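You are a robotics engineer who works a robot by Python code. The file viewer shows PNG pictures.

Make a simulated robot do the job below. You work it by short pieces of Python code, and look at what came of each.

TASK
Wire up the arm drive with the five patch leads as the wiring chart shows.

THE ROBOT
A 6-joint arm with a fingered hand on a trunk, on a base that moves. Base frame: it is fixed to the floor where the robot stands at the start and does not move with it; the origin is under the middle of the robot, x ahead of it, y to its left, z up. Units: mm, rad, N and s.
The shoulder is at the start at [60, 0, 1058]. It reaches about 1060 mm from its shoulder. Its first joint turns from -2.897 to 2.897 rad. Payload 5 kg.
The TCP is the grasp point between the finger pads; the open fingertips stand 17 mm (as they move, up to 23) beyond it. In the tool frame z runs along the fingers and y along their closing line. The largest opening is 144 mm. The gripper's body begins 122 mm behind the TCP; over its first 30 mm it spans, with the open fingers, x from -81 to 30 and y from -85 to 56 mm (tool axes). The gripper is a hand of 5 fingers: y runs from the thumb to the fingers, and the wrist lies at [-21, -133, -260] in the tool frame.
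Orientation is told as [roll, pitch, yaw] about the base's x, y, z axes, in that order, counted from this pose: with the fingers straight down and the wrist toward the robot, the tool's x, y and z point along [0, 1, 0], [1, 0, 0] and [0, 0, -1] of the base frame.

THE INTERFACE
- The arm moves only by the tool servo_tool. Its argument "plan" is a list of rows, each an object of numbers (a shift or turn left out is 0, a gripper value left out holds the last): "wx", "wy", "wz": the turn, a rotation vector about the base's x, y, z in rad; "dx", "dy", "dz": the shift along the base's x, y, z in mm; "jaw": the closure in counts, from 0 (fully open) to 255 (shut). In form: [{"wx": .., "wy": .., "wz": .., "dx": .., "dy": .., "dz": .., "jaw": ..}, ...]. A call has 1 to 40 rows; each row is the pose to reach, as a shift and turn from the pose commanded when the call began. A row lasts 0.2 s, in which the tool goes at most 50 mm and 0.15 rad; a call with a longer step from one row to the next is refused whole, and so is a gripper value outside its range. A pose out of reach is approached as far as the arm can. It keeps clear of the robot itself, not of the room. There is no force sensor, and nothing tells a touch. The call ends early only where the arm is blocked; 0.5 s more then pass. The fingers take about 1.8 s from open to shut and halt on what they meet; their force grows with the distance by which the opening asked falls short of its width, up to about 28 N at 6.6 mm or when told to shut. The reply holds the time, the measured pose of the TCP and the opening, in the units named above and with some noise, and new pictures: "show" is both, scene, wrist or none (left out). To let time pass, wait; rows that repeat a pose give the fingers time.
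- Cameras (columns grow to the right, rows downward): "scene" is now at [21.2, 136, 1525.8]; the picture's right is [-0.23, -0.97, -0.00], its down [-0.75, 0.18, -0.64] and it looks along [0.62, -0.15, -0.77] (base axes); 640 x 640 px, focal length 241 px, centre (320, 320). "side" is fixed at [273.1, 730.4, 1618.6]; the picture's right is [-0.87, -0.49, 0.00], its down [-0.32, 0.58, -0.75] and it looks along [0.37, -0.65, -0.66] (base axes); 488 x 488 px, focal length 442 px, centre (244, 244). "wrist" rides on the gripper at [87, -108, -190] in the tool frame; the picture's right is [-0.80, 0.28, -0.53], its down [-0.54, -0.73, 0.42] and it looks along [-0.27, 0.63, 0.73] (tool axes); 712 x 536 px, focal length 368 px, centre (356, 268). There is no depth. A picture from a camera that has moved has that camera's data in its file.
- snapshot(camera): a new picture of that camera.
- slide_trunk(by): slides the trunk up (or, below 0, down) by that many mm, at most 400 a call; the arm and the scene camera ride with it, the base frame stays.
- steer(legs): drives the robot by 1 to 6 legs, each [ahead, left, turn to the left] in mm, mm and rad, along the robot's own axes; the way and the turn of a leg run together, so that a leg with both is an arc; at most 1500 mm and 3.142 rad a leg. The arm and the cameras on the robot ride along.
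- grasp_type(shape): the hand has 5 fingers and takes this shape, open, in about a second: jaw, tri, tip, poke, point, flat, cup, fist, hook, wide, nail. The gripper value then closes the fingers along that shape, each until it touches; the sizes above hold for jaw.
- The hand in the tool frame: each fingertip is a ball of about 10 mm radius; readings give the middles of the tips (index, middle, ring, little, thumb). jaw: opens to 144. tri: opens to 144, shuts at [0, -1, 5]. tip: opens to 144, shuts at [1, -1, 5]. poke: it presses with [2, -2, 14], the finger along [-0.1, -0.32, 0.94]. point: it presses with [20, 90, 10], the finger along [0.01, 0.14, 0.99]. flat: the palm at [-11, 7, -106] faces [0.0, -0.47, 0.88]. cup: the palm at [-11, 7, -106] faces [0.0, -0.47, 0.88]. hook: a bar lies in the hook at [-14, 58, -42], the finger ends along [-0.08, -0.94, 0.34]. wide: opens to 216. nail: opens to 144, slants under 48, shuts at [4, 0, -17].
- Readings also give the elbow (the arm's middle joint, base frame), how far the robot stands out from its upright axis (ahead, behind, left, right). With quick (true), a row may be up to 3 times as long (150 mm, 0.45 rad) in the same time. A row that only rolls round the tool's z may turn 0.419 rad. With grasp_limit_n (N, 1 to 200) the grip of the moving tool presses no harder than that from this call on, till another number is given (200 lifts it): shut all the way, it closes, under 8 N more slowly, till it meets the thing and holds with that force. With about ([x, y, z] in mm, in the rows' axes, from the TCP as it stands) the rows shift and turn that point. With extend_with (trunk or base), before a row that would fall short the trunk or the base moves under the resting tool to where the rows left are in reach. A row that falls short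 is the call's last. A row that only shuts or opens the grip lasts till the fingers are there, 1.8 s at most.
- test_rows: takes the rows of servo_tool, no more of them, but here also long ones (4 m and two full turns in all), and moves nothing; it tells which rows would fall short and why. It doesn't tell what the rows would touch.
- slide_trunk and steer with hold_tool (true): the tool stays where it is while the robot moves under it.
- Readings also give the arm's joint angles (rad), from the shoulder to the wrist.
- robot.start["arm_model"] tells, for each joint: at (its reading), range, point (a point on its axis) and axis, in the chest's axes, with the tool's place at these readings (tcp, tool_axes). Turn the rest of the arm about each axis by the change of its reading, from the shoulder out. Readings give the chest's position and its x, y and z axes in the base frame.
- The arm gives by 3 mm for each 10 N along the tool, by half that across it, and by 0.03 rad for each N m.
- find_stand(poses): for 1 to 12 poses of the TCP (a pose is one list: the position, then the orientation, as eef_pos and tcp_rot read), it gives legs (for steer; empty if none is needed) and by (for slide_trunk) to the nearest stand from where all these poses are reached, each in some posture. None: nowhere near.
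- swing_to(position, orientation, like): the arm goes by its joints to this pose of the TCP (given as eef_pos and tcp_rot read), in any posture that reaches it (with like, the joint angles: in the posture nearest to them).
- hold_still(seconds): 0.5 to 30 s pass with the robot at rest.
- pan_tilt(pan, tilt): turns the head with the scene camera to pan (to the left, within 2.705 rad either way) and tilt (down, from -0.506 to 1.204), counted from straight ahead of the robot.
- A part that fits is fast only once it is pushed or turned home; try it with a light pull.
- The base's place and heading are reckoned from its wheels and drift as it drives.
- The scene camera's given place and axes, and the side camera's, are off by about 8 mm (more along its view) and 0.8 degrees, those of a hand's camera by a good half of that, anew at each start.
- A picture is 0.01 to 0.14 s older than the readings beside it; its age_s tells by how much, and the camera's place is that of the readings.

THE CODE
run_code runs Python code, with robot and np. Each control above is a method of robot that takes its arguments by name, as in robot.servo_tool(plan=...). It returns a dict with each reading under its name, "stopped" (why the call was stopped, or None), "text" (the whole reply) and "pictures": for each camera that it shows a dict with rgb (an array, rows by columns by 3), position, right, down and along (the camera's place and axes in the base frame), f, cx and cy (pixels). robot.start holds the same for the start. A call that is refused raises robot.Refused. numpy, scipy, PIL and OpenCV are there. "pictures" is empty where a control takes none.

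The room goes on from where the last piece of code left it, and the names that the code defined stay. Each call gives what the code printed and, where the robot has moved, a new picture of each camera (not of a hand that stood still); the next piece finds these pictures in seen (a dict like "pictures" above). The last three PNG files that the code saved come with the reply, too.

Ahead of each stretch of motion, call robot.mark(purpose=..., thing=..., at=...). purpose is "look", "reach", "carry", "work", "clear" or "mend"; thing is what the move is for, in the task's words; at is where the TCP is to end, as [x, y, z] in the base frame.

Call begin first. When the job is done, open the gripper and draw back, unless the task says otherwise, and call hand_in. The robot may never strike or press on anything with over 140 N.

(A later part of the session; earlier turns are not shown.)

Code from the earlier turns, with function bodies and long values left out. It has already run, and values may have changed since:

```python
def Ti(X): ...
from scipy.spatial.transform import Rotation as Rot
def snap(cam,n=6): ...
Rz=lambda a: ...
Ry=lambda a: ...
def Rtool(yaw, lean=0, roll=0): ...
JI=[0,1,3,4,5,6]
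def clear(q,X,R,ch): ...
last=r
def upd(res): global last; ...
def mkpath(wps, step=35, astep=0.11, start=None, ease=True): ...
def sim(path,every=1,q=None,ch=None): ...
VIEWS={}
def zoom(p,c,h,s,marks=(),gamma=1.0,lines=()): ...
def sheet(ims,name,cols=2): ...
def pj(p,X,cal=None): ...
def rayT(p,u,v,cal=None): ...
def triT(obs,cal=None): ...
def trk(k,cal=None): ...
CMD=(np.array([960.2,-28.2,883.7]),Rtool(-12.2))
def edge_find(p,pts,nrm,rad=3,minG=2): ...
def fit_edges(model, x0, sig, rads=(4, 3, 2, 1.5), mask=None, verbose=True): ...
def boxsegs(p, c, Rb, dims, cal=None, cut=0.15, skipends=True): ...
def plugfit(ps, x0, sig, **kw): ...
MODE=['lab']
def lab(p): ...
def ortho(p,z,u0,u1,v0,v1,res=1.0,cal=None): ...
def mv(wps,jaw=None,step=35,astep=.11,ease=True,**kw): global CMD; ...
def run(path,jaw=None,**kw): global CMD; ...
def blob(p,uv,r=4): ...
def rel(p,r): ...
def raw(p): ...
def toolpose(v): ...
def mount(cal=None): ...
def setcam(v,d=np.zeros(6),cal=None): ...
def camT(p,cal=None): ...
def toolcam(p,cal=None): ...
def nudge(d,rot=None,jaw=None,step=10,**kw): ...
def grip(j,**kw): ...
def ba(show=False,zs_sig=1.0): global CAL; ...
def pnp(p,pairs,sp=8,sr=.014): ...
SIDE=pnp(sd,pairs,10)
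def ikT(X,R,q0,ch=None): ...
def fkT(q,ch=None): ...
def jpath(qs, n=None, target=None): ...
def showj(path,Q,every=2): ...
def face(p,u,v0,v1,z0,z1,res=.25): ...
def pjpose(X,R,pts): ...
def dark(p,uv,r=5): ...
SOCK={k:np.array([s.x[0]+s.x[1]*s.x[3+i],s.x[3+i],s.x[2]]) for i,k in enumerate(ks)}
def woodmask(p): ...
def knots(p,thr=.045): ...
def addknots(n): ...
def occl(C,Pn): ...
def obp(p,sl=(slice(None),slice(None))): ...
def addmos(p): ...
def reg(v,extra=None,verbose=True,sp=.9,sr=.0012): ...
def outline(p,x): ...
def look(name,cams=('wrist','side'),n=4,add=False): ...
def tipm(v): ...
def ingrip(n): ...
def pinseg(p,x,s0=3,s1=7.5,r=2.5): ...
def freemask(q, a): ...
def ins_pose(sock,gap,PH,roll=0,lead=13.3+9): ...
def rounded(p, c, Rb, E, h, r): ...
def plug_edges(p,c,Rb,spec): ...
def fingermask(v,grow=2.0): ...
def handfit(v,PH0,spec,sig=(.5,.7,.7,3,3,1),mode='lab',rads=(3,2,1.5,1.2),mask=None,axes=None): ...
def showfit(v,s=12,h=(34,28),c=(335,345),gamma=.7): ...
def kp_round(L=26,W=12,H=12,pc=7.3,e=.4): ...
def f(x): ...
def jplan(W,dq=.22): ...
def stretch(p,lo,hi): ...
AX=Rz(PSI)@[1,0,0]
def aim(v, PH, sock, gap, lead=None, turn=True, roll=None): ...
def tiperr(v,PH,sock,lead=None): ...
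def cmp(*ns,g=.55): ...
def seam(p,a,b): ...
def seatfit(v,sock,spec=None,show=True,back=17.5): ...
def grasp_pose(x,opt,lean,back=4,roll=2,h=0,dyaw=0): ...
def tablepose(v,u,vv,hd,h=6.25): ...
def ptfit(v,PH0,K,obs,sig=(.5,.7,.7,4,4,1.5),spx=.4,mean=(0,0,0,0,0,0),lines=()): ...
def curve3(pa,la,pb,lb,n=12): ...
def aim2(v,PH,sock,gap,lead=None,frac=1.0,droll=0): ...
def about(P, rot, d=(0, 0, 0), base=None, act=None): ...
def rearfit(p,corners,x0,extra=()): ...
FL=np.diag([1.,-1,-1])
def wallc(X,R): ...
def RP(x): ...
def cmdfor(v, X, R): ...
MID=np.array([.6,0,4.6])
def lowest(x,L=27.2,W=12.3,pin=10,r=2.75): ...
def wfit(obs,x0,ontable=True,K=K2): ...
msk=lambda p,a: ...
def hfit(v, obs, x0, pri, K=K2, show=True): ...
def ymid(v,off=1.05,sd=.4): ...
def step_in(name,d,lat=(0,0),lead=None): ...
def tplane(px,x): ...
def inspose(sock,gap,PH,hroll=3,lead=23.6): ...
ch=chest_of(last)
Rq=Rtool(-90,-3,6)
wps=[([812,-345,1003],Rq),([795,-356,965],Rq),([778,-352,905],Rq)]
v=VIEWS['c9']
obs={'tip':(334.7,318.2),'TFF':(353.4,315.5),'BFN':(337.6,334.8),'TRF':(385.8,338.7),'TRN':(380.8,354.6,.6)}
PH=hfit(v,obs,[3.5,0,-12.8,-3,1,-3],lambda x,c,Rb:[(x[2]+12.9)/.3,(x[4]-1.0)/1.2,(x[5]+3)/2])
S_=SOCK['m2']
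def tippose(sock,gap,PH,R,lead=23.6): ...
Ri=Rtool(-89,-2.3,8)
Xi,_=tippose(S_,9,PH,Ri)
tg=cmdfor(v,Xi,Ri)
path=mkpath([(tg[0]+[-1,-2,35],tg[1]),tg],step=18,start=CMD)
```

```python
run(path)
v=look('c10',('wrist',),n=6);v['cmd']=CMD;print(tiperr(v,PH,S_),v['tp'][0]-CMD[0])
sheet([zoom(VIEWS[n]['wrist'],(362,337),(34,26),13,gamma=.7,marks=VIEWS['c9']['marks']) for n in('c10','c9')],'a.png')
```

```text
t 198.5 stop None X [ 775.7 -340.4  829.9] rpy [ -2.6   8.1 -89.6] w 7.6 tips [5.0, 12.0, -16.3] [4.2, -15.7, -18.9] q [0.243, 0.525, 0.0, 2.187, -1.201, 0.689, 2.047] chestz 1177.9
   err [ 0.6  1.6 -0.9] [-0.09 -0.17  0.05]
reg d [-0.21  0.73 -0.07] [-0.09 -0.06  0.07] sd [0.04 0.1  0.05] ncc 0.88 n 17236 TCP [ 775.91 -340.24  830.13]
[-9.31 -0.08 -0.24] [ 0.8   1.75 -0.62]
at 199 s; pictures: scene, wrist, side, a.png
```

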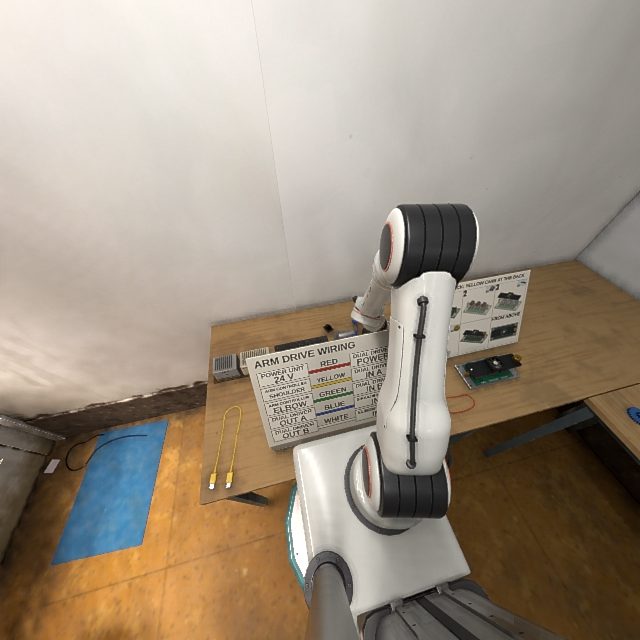

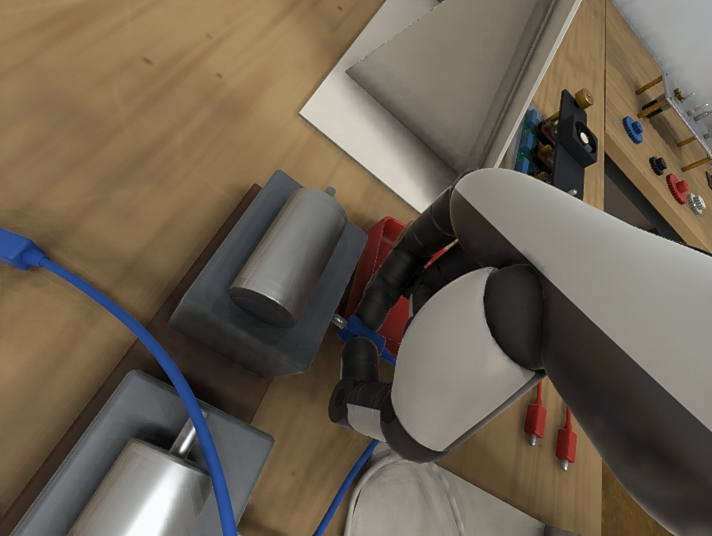

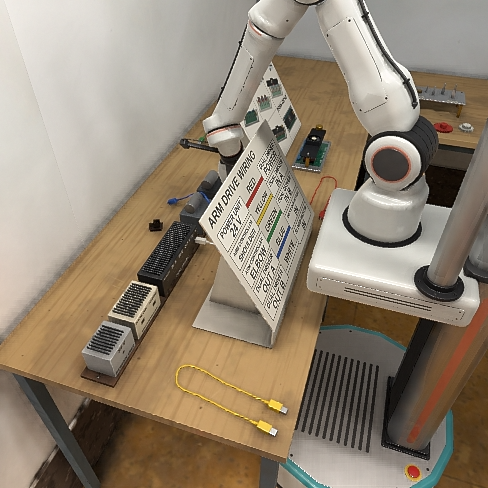

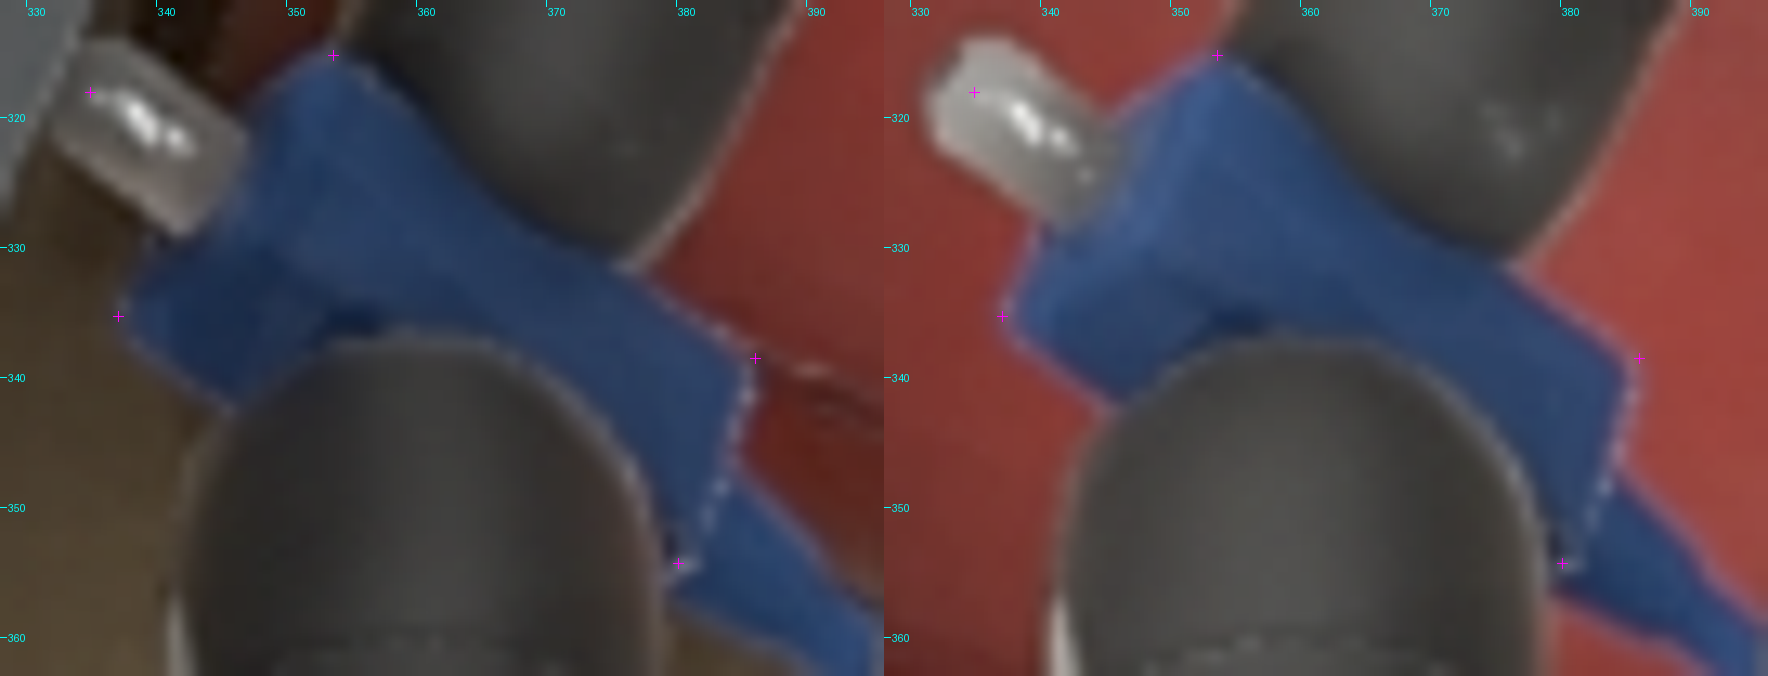

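```python
robot.mark(purpose='work',thing='blue plug into SHOULDER MOTOR IN',at=list(map(float,Ti(Xi+AX*15))))
tip=S_+tiperr(v,PH,S_)
a=about(tip,[0,-.6,1.3],AX*7.5+[0,-.1,.3],act=v['tp'][0]);b=(a[0]+AX*4.2,a[1])
run((CMD,[((CMD[0]+a[0])/2,a[1]),a,((a[0]+b[0])/2,a[1]),b]))
v=look('c11',('wrist',),n=6);v['cmd']=CMD;print(tiperr(v,PH,S_),v['tp'][0]-CMD[0])
sheet([zoom(VIEWS[n]['wrist'],(362,337),(34,26),13,gamma=.7,marks=VIEWS['c9']['marks']) for n in('c11','c10')],'a.png')
```

```text
t 199.8 stop None X [ 786.4 -343.2  829.8] rpy [ -2.1   8.3 -88.4] w 6.1 tips [9.1, 12.7, -14.6] [4.9, -14.9, -18.0] q [0.246, 0.532, 0.0, 2.171, -1.206, 0.675, 2.039] chestz 1178.3
   err [-0.5 -0.6 -1. ] [ 0.09 -0.14 -0.19]
reg d [ 0.63  1.49 -0.08] [-0.06 -0.14  0.14] sd [0.04 0.09 0.05] ncc 0.89 n 20202 TCP [ 787.01 -340.94  830.49]
[ 1.72 -0.21  0.44] [ 0.15  1.67 -0.27]
at 200 s; pictures: scene, wrist, side, a.png
```

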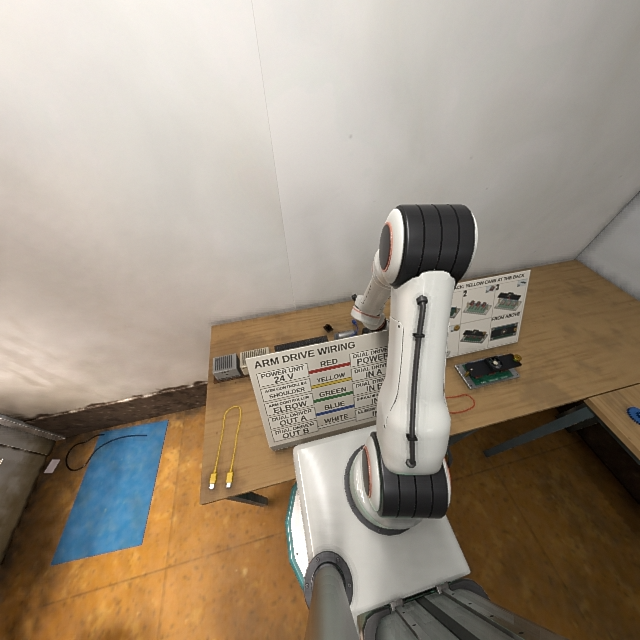

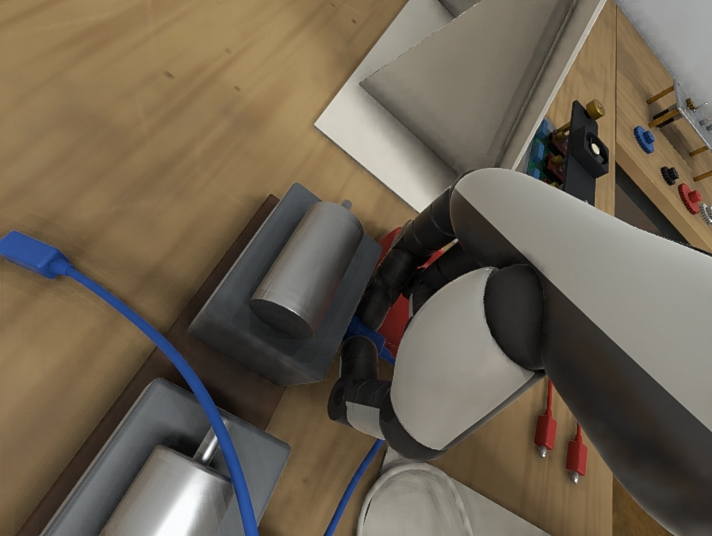

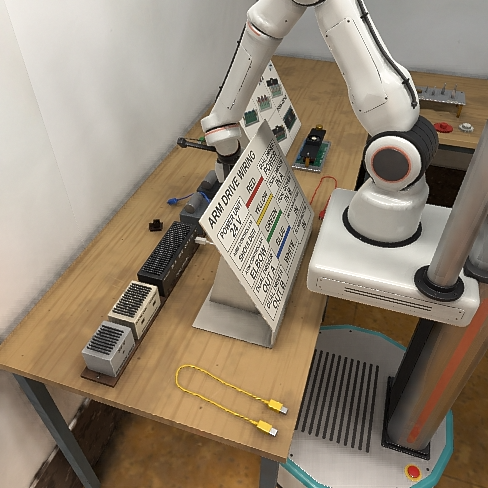

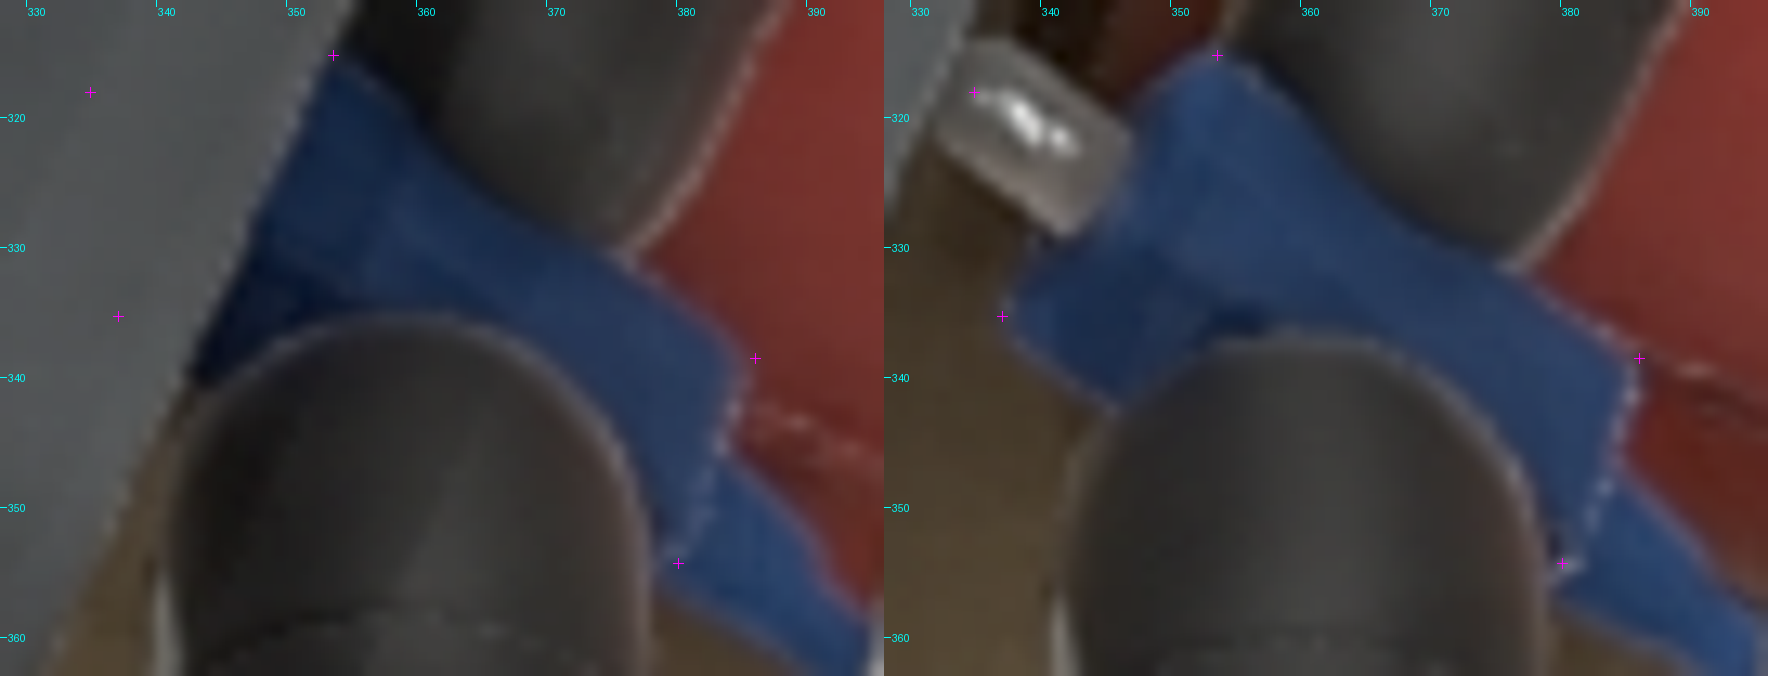

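```python
def press(name,d,lat=(0,0),n=None,lead=None):
    n=n or int(np.ceil(abs(d)/1.6));D_=AX*d+[0,lat[0],lat[1]]
    run((CMD,[(CMD[0]+D_*(i+1)/n,CMD[1]) for i in range(n)]))
    v=look(name,('wrist',),n=5);v['cmd']=CMD
    print('>>',name,'tip',tiperr(v,PH,S_,lead).round(2),'give',(v['tp'][0]-CMD[0]).round(2),np.degrees(Rot.from_matrix(v['tp'][1]@CMD[1].T).as_rotvec()).round(2));return v
press('c12',4.5)
sheet([zoom(VIEWS[n]['wrist'],(362,337),(34,26),13,gamma=.7,marks=VIEWS['c9']['marks']) for n in('c12','c11')],'a.png')
```

```text
t 201.0 stop None X [ 790.5 -341.6  829.4] rpy [ -2.2   8.1 -88.2] w 6.3 tips [5.5, 12.2, -16.8] [4.4, -15.7, -18.0] q [0.241, 0.538, 0.0, 2.159, -1.201, 0.679, 2.032] chestz 1178.5
   err [-0.8  0.9 -1.4] [-0.08 -0.03  0.06]
reg d [-1.12  0.45 -0.14] [-0.04 -0.13  0.01] sd [0.04 0.09 0.04] ncc 0.89 n 20733 TCP [ 789.39 -341.24  830.35]
>> c12 tip [ 4.1  -0.49  0.3 ] give [-1.97  1.33 -0.41] [-0.08 -0.27  0.06]
at 201 s; pictures: scene, wrist, side, a.png
```

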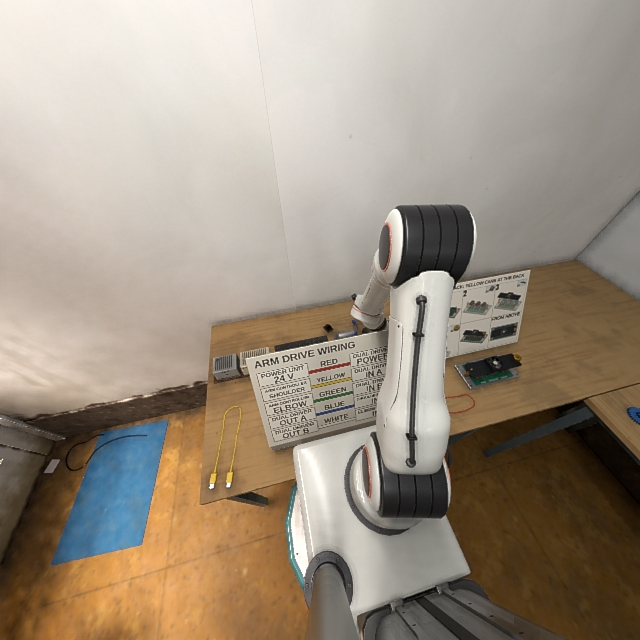

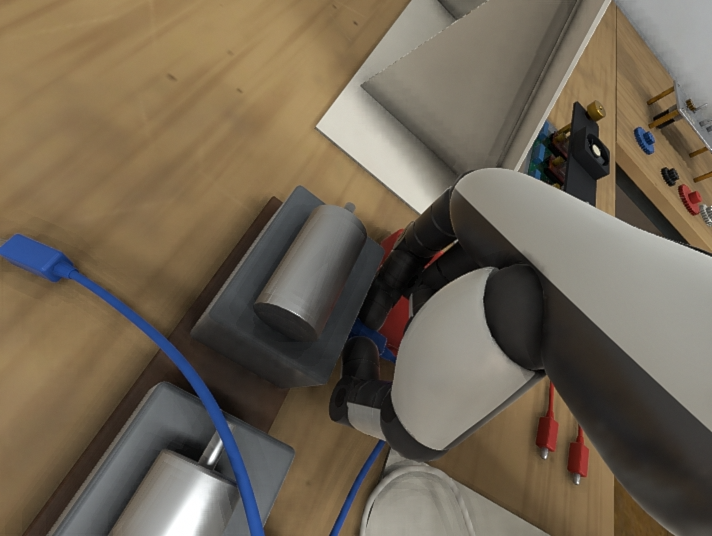

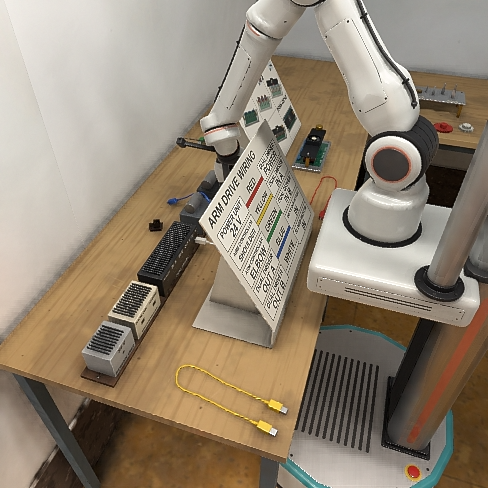

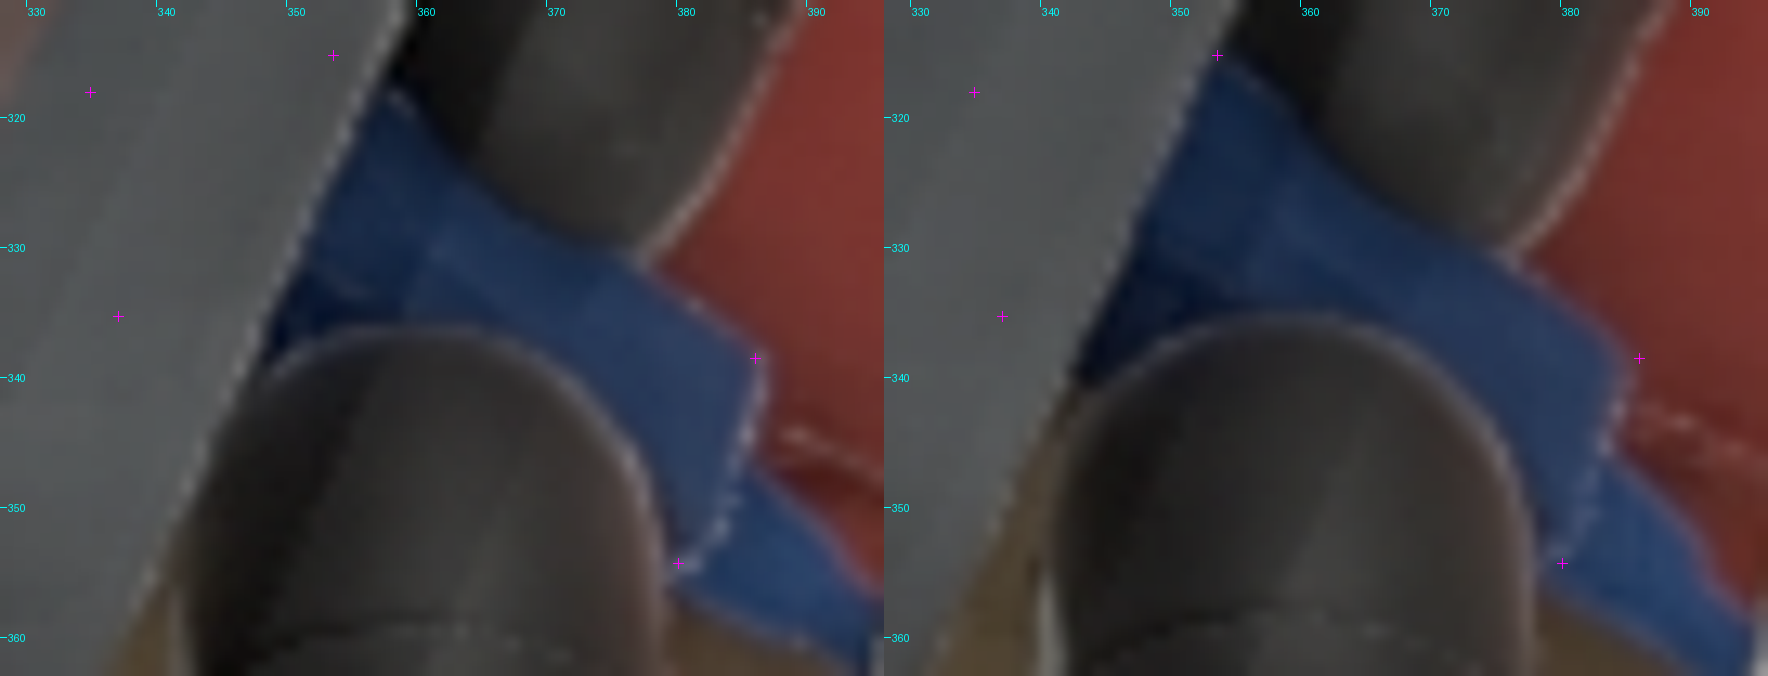

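```python
press('c13',5.2)
sheet([zoom(VIEWS[n]['wrist'],(362,337),(34,26),13,gamma=.7,marks=VIEWS['c9']['marks']) for n in('c13','c12')],'a.png')
```

```text
t 202.1 stop None X [ 793.1 -341.4  830.6] rpy [ -1.9   8.3 -88.3] w 6.3 tips [5.5, 12.2, -16.8] [3.4, -14.3, -18.0] q [0.241, 0.545, 0.0, 2.149, -1.197, 0.681, 2.028] chestz 1177.1
   err [-3.4  1.1 -0.2] [ 0.04 -0.31 -0.1 ]
reg d [-0.66 -0.06 -0.33] [-0.09 -0.13  0.04] sd [0.04 0.09 0.04] ncc 0.9 n 21283 TCP [ 792.21 -341.8   830.12]
>> c13 tip [ 6.88 -1.1   0.15] give [-4.36  0.71 -0.64] [-0.07 -0.42 -0.03]
at 202 s; pictures: scene, wrist, side, a.png
```

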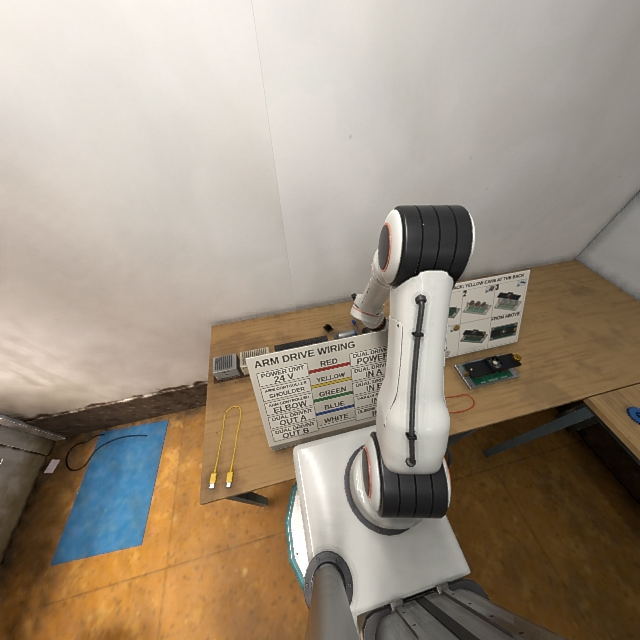

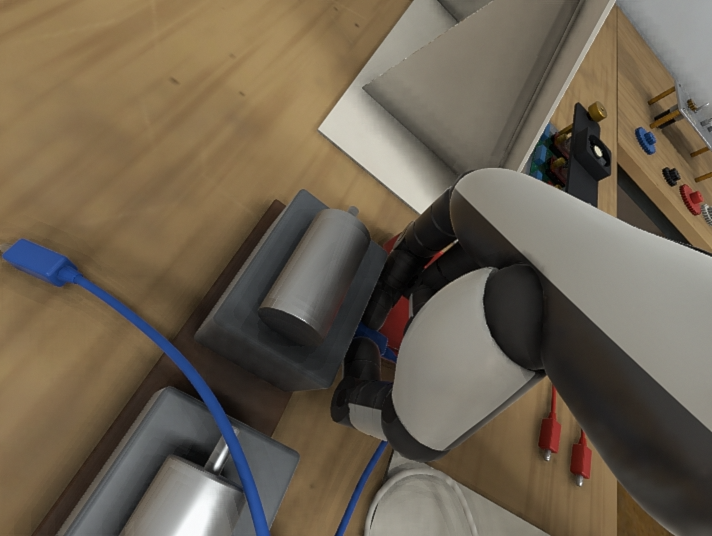

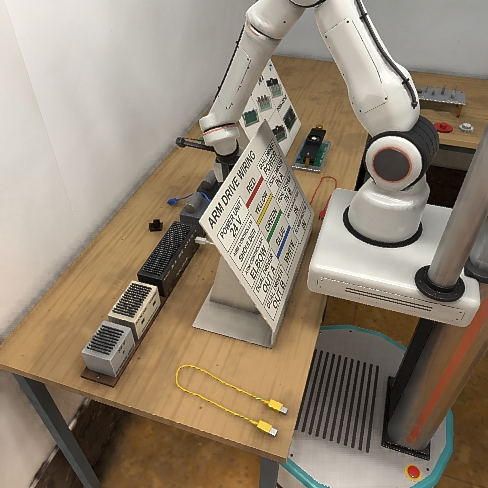

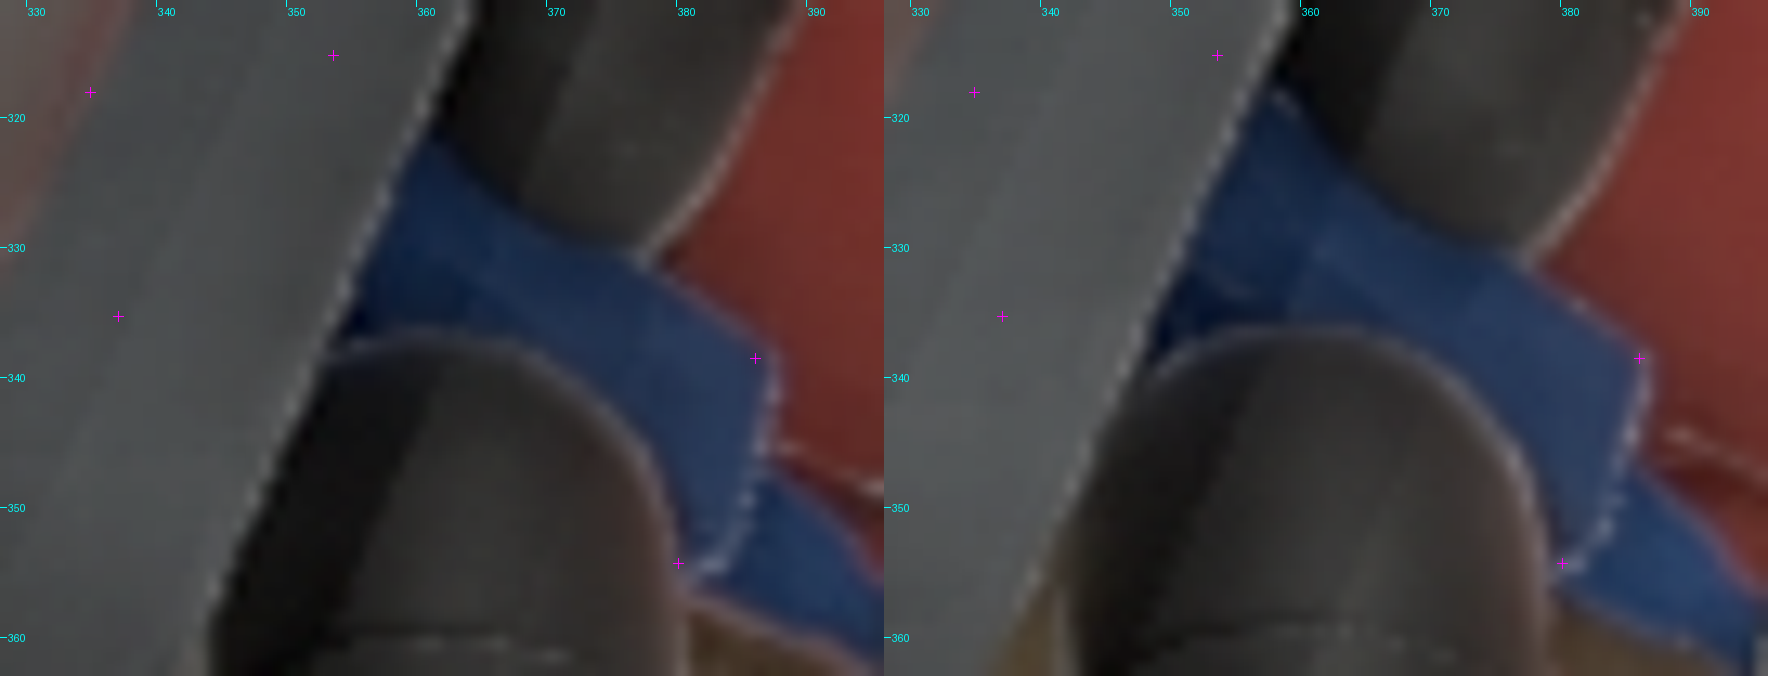

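```python
v=press('c14',-7.8,n=3)
ps=snap('side',4);ps['CM']=SIDE;v['side']=ps
c=triT([(v['wrist'],38,260),(ps,173,200.5)]);print(c)
MODE[0]='chroma'
x2,_=plugfit([VIEWS['c11']['wrist'],VIEWS['c13']['wrist'],v['wrist'],ps],np.r_[c,-10,-30,0,27.2,12.2,12.2],[3,3,3,10,10,25,.1,.2,.2],rads=(8,5,3,1.5));print(lowest(x2))
sheet([zoom(v['wrist'],(362,337),(34,26),13,gamma=.7,marks=VIEWS['c9']['marks']),zoom(v['wrist'],(50,262),(50,38),9,lines=outline(v['wrist'],x2))],'a.png')
```

```text
t 203.0 stop None X [ 792.1 -342.5  829.6] rpy [ -1.6   8.2 -88. ] w 6.4 tips [5.5, 12.2, -16.8] [3.4, -14.5, -17.7] q [0.244, 0.538, 0.0, 2.161, -1.208, 0.672, 2.039] chestz 1177.3
   err [ 3.3  0.1 -1.2] [-0.01 -0.59  0.15]
reg d [-0.61  0.6   0.07] [-0.08 -0.09  0.01] sd [0.04 0.08 0.04] ncc 0.9 n 21209 TCP [ 791.15 -341.62  829.96]
>> c14 tip [ 5.81 -0.81  0.05] give [ 2.38  0.97 -0.79] [-0.14 -0.54  0.16]
[ 958.71 -292.99  816.52]
fit [ 959.12 -293.77  813.05    0.79  -28.52    1.17   27.2    11.83   12.33] n 247 med px 0.14
799.3629842043136
at 203 s; pictures: scene, wrist, side, a.png
```

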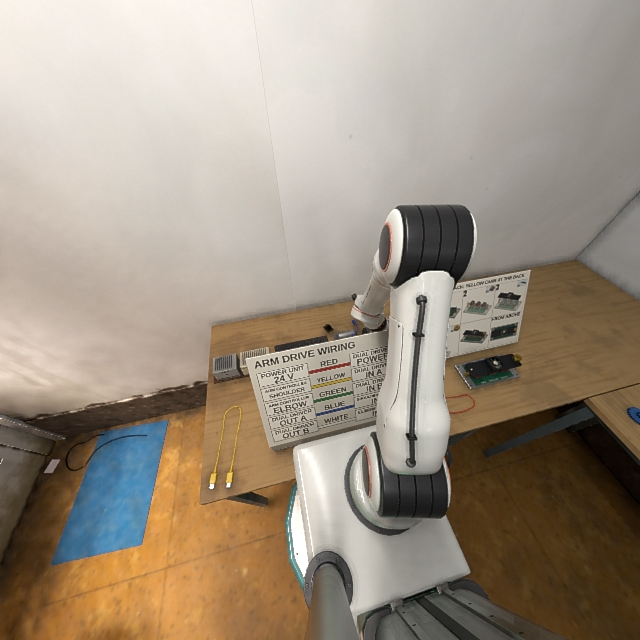

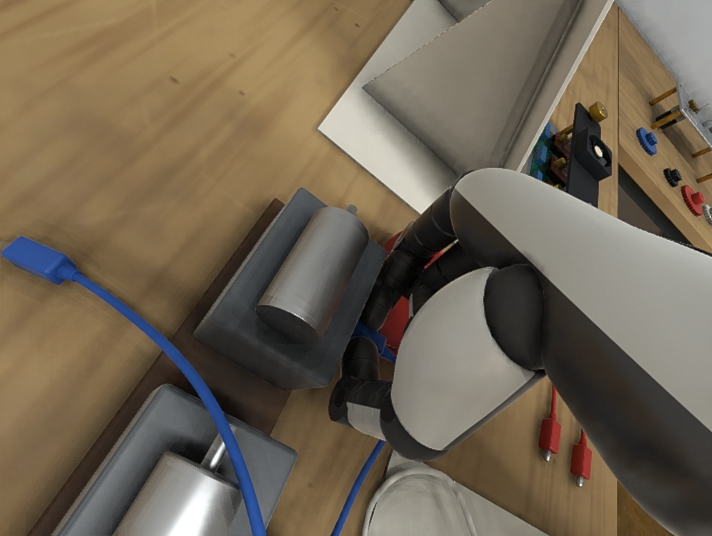

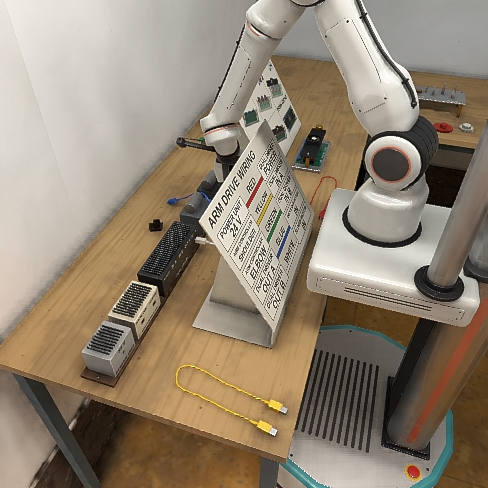

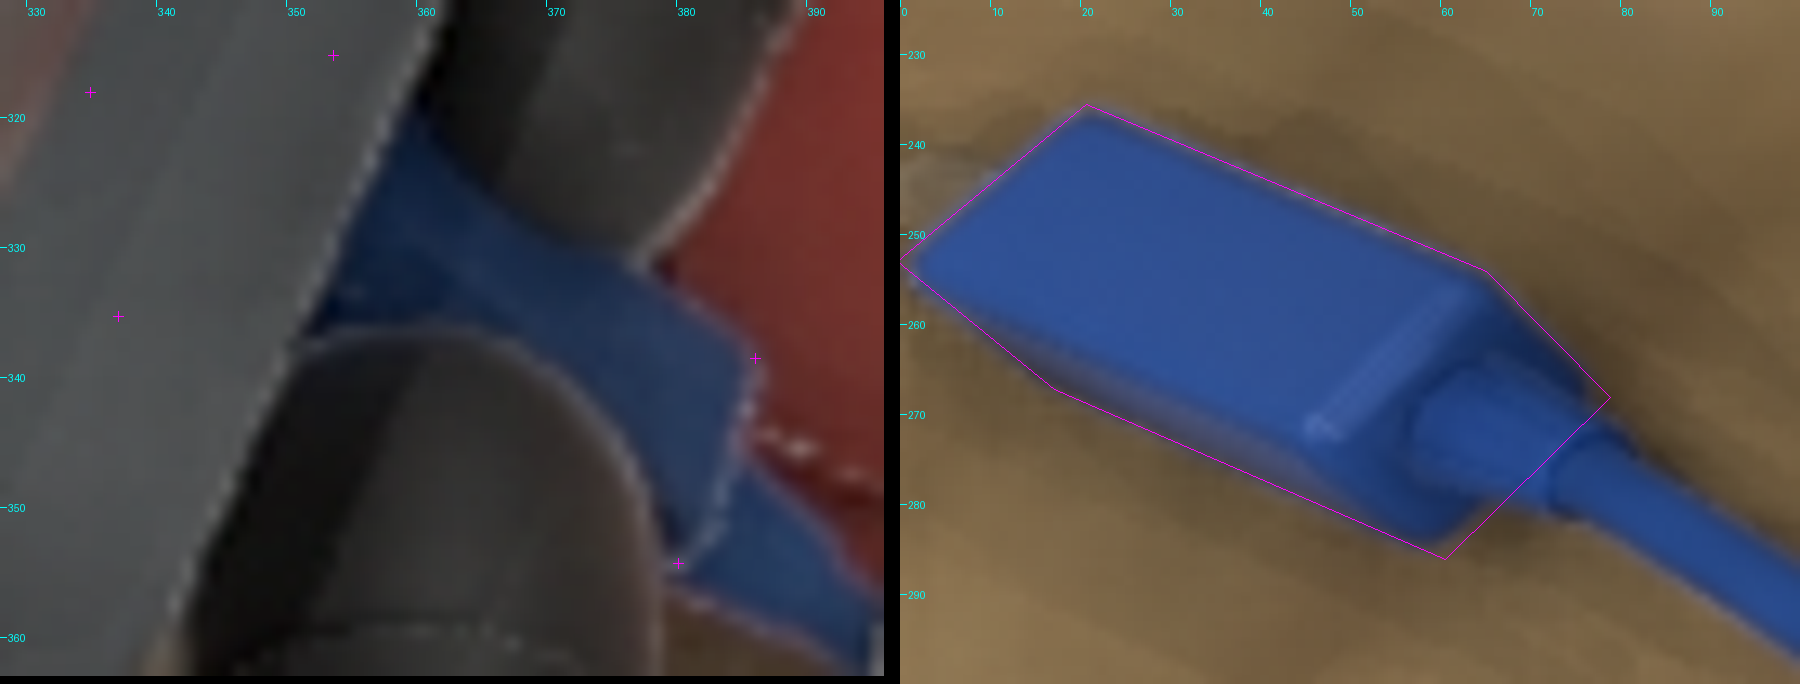

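```python
x2[2]+=.5;Rp=RP(x2)
for m in (20,24,28,32):
    for r in (0,5):
        for lean in (-35,-38):
            R=Rtool(x2[3]+m-90,lean,r);X=x2[:3]-R@MID;a=R.T@Rp[:,0];n=R.T@Rp[:,1]
            q,e=ikT(X,R,[0,1.1,0,1.2,-1,1.2,1.3])
            print(m,r,lean,np.round(wallc(X,R)),'pitch',round(np.degrees(np.arctan2(-a[2],a[0])),1),'yaw',round(-np.degrees(np.arcsin(a[1])),1),'faceN',n.round(2),q[JI],round(e))
for yw,pt_ in [(0,4),(-5,4),(-5,7),(-10,7)]:
    PHt=(np.array([2,0,4.]),FL@Rz(yw)@Ry(-pt_))
    X,R=inspose(SOCK['outA'],10,PHt,3);q,e=ikT(X,R,[-.4,.5,0,2.2,-1.08,1.1,2.2]);print(yw,pt_,q[JI],round(e),clear(q,X,R,ch))
```

```text
20 0 -35 [ 77.  23.  41. 923.] pitch 5.0 yaw -17.5 faceN [ 0.28 -0.94 -0.22] [-0.03  1.17  1.11 -1.3   1.58  0.98] 0
20 0 -38 [ 66.  18.  34. 914.] pitch 8.0 yaw -17.5 faceN [ 0.27 -0.94 -0.23] [-0.03  1.21  1.04 -1.33  1.66  0.9 ] 0
20 5 -35 [ 63.  12.  35. 931.] pitch 6.5 yaw -17.0 faceN [ 0.28 -0.95 -0.13] [ 0.    1.19  1.04 -1.23  1.62  0.89] 0
20 5 -38 [ 51.   6.  28. 921.] pitch 9.5 yaw -16.7 faceN [ 0.27 -0.95 -0.15] [-0.01  1.24  0.95 -1.28  1.71  0.8 ] 0
24 0 -35 [ 89.  35.  45. 923.] pitch 4.3 yaw -20.9 faceN [ 0.33 -0.91 -0.25] [-0.04  1.13  1.18 -1.31  1.51  1.  ] 0
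24 0 -38 [ 78.  30.  38. 914.] pitch 7.3 yaw -20.9 faceN [ 0.32 -0.91 -0.27] [-0.04  1.18  1.11 -1.34  1.59  0.93] 0
24 5 -35 [ 74.  23.  38. 931.] pitch 6.1 yaw -20.5 faceN [ 0.33 -0.93 -0.17] [-0.01  1.16  1.11 -1.24  1.55  0.91] 0
24 5 -38 [ 62.  17.  32. 921.] pitch 9.1 yaw -20.2 faceN [ 0.32 -0.93 -0.19] [-0.02  1.21  1.03 -1.28  1.64  0.83] 0
28 0 -35 [101.  47.  49. 923.] pitch 3.4 yaw -24.4 faceN [ 0.38 -0.88 -0.29] [-0.04  1.1   1.25 -1.32  1.44  1.03] 0
28 0 -38 [ 91.  42.  43. 914.] pitch 6.4 yaw -24.4 faceN [ 0.37 -0.88 -0.31] [-0.05  1.14  1.18 -1.35  1.51  0.95] 0
28 5 -35 [ 85.  34.  42. 931.] pitch 5.6 yaw -24.0 faceN [ 0.38 -0.9  -0.21] [-0.02  1.12  1.17 -1.25  1.48  0.92] 0
28 5 -38 [ 74.  29.  35. 921.] pitch 8.6 yaw -23.7 faceN [ 0.37 -0.9  -0.23] [-0.03  1.17  1.1  -1.28  1.56  0.85] 0
32 0 -35 [114.  60.  53. 923.] pitch 2.4 yaw -27.8 faceN [ 0.43 -0.84 -0.32] [-0.05  1.07  1.31 -1.34  1.37  1.05] 0
32 0 -38 [104.  56.  48. 914.] pitch 5.4 yaw -27.8 faceN [ 0.41 -0.84 -0.35] [-0.06  1.11  1.25 -1.37  1.44  0.98] 0
32 5 -35 [ 96.  47.  46. 931.] pitch 5.0 yaw -27.4 faceN [ 0.43 -0.87 -0.25] [-0.02  1.09  1.23 -1.26  1.41  0.94] 0
32 5 -38 [ 86.  42.  40. 921.] pitch 7.9 yaw -27.2 faceN [ 0.41 -0.87 -0.27] [-0.03  1.14  1.17 -1.29  1.49  0.88] 0
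0 4 [-0.41  0.56  2.09 -0.95  1.09  2.18] 0 {'chart1': (77, 89, 209), 'rib1': (138, 120, 215)}
-5 4 [-0.42  0.54  2.13 -1.    1.04  2.18] 0 {'chart1': (67, 77, 200), 'rib1': (128, 114, 205)}
-5 7 [-0.4   0.56  2.08 -0.97  1.08  2.08] 0 {'chart1': (79, 91, 211), 'rib1': (140, 124, 213)}
-10 7 [-0.41  0.54  2.12 -1.01  1.03  2.08] 0 {'chart1': (70, 80, 201), 'rib1': (131, 118, 203)}
at 203 s; pictures: none, as the robot has not moved
```

```python
def release(back,jaw=205):
    run((CMD,[(CMD[0]+AX*back,CMD[1])]));grip(jaw)
robot.mark(purpose='clear',thing='blue plug in SHOULDER MOTOR IN',at=list(map(float,Ti([790,-343,900]))))
run((CMD,[(CMD[0]+AX*1.6,CMD[1])]*3),jaw=207)
print(last['width'])
```

```text
t 204.0 stop None X [ 793.3 -342.2  831.1] rpy [ -1.8   8.2 -88.1] w 22.5 tips [2.7, 22.9, -15.8] [3.2, -24.1, -18.1] q [0.241, 0.539, 0.0, 2.154, -1.199, 0.679, 2.03] chestz 1177.3
   err [2.9 0.4 0.3] [-0.01 -0.42  0.06]
22.5
at 204 s; pictures: scene, wrist, side
```

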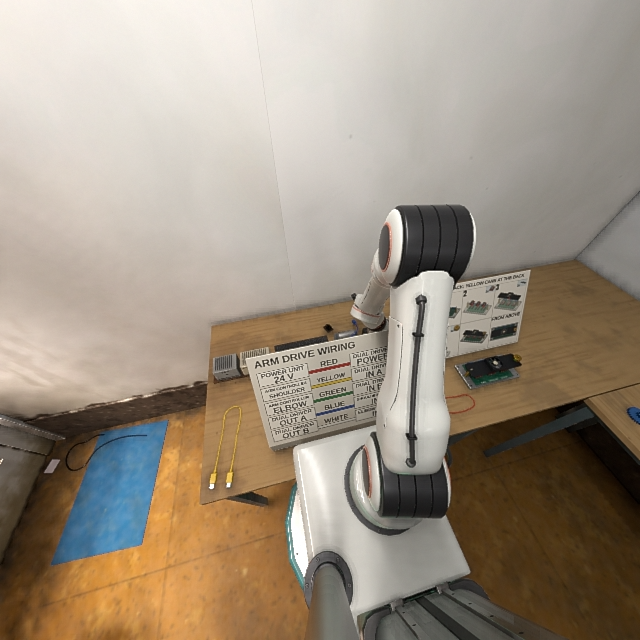

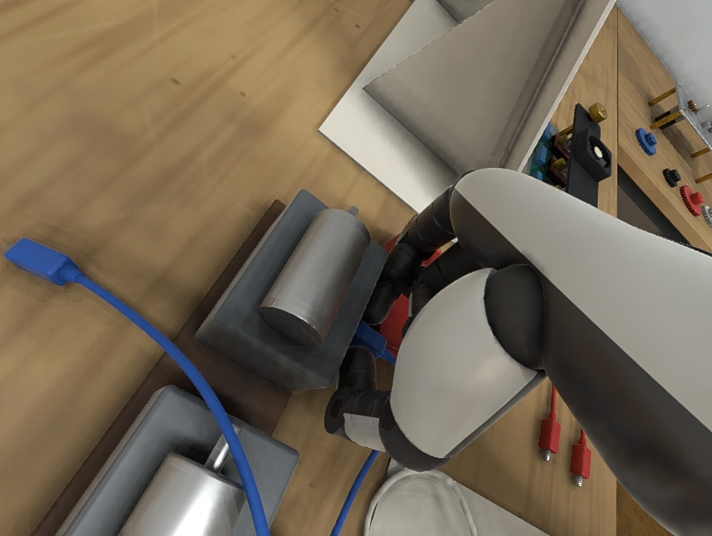

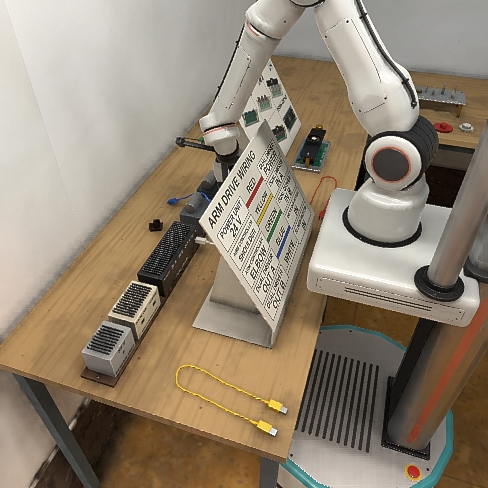

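```python
Rg=Rtool(x2[3]+30-90,-38,.5);Xg=x2[:3]-Rg@MID
wps=[([787,-343,885],CMD[1]),([805,-340,945],Rtool(-84,-8,6)),([880,-322,958],Rtool(-72,-22,3))]
path=mkpath(wps,step=34,start=CMD);sim(path,3)
robot.mark(purpose='reach',thing='second blue plug',at=list(map(float,Ti(Xg))))
run(path)
upd(robot.grasp_type(shape='tip'))
pre=Xg+[-14,-8,52]
path=mkpath([([925,-310,925],Rtool(-65,-31,1.5)),(pre,Rg)],step=20,start=CMD);sim(path,3)
run(path,jaw=[min(200,70*(i+1)) for i in range(len(path[1]))])
v=look('d1',('wrist','side'),n=4);v['cmd']=CMD
x2,_=plugfit([v['wrist'],VIEWS['c14']['wrist'],VIEWS['c11']['wrist']],x2,[2,2,1,5,5,8,.1,.2,.2],rads=(4,2.5,1.5));print(lowest(x2))
sheet([zoom(v['wrist'],pj(v['wrist'],x2[:3]),(50,40),9,lines=outline(v['wrist'],x2))],'a.png',cols=1)
```

```text
0 [ 788. -343.  850.] [ 0.25  0.49  2.17 -1.15  0.71  1.95] 0 {'chart1': (84, 91, 209)}
3 [ 802. -340.  942.] [ 0.2   0.34  2.08 -1.04  0.98  1.55] 0 {'chart1': (156, 116, 222)}
6 [ 861. -327.  958.] [ 0.1   0.52  1.8  -1.13  1.25  1.23] 0 {}
7 [ 880. -322.  958.] [ 0.07  0.57  1.71 -1.15  1.31  1.16] 0 {'wall': (194, 194, 117)}
t 206.2 stop None X [ 879.1 -320.6  957. ] rpy [-22.    2.8 -73.3] w 28.4 tips [3.2, 23.3, -15.5] [3.0, -25.1, -18.6] q [0.068, 0.576, 0.0, 1.71, -1.15, 1.314, 1.166] chestz 1177.3
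   err [-0.9  1.4 -1. ] [ 0.03 -0.02 -0.21]
t 207.1 stop None X [ 880.8 -320.3  957.9] rpy [-21.9   2.8 -73.4] w 131.3 tips [0.0, 78.9, 4.0] [0.3, -79.9, 3.6] q [0.068, 0.576, 0.0, 1.709, -1.15, 1.314, 1.166] chestz 1177.3
0 [ 892. -319.  953.] [ 0.06  0.62  1.66 -1.17  1.34  1.12] 0 {'wall': (179, 179, 105)}
3 [ 931. -308.  915.] [-0.    0.83  1.45 -1.28  1.45  0.98] 0 {'wall': (128, 128, 69)}
6 [ 947. -301.  870.] [-0.04  0.99  1.33 -1.35  1.48  0.93] 0 {'wall': (109, 109, 61)}
t 209.3 stop None X [ 948.1 -299.1  868.8] rpy [-37.9   0.5 -59.4] w 36.4 tips [2.1, 18.0, 3.8] [1.7, -28.7, 3.4] q [-0.047, 0.99, 0.0, 1.325, -1.349, 1.487, 0.93] chestz 1177.3
   err [ 1.   1.5 -0.7] [ 0.12 -0.08  0.1 ]
reg d [ 0.19 -0.29  0.55] [-0.01 -0.2  -0.03] sd [0.04 0.08 0.06] ncc 0.87 n 27924 TCP [ 948.64 -298.51  869.75]
fit [ 959.58 -294.06  811.7     1.4   -26.24    3.85   27.2    11.61   11.95] n 206 med px 0.13
798.7946192787978
at 209 s; pictures: scene, wrist, side, a.png
```

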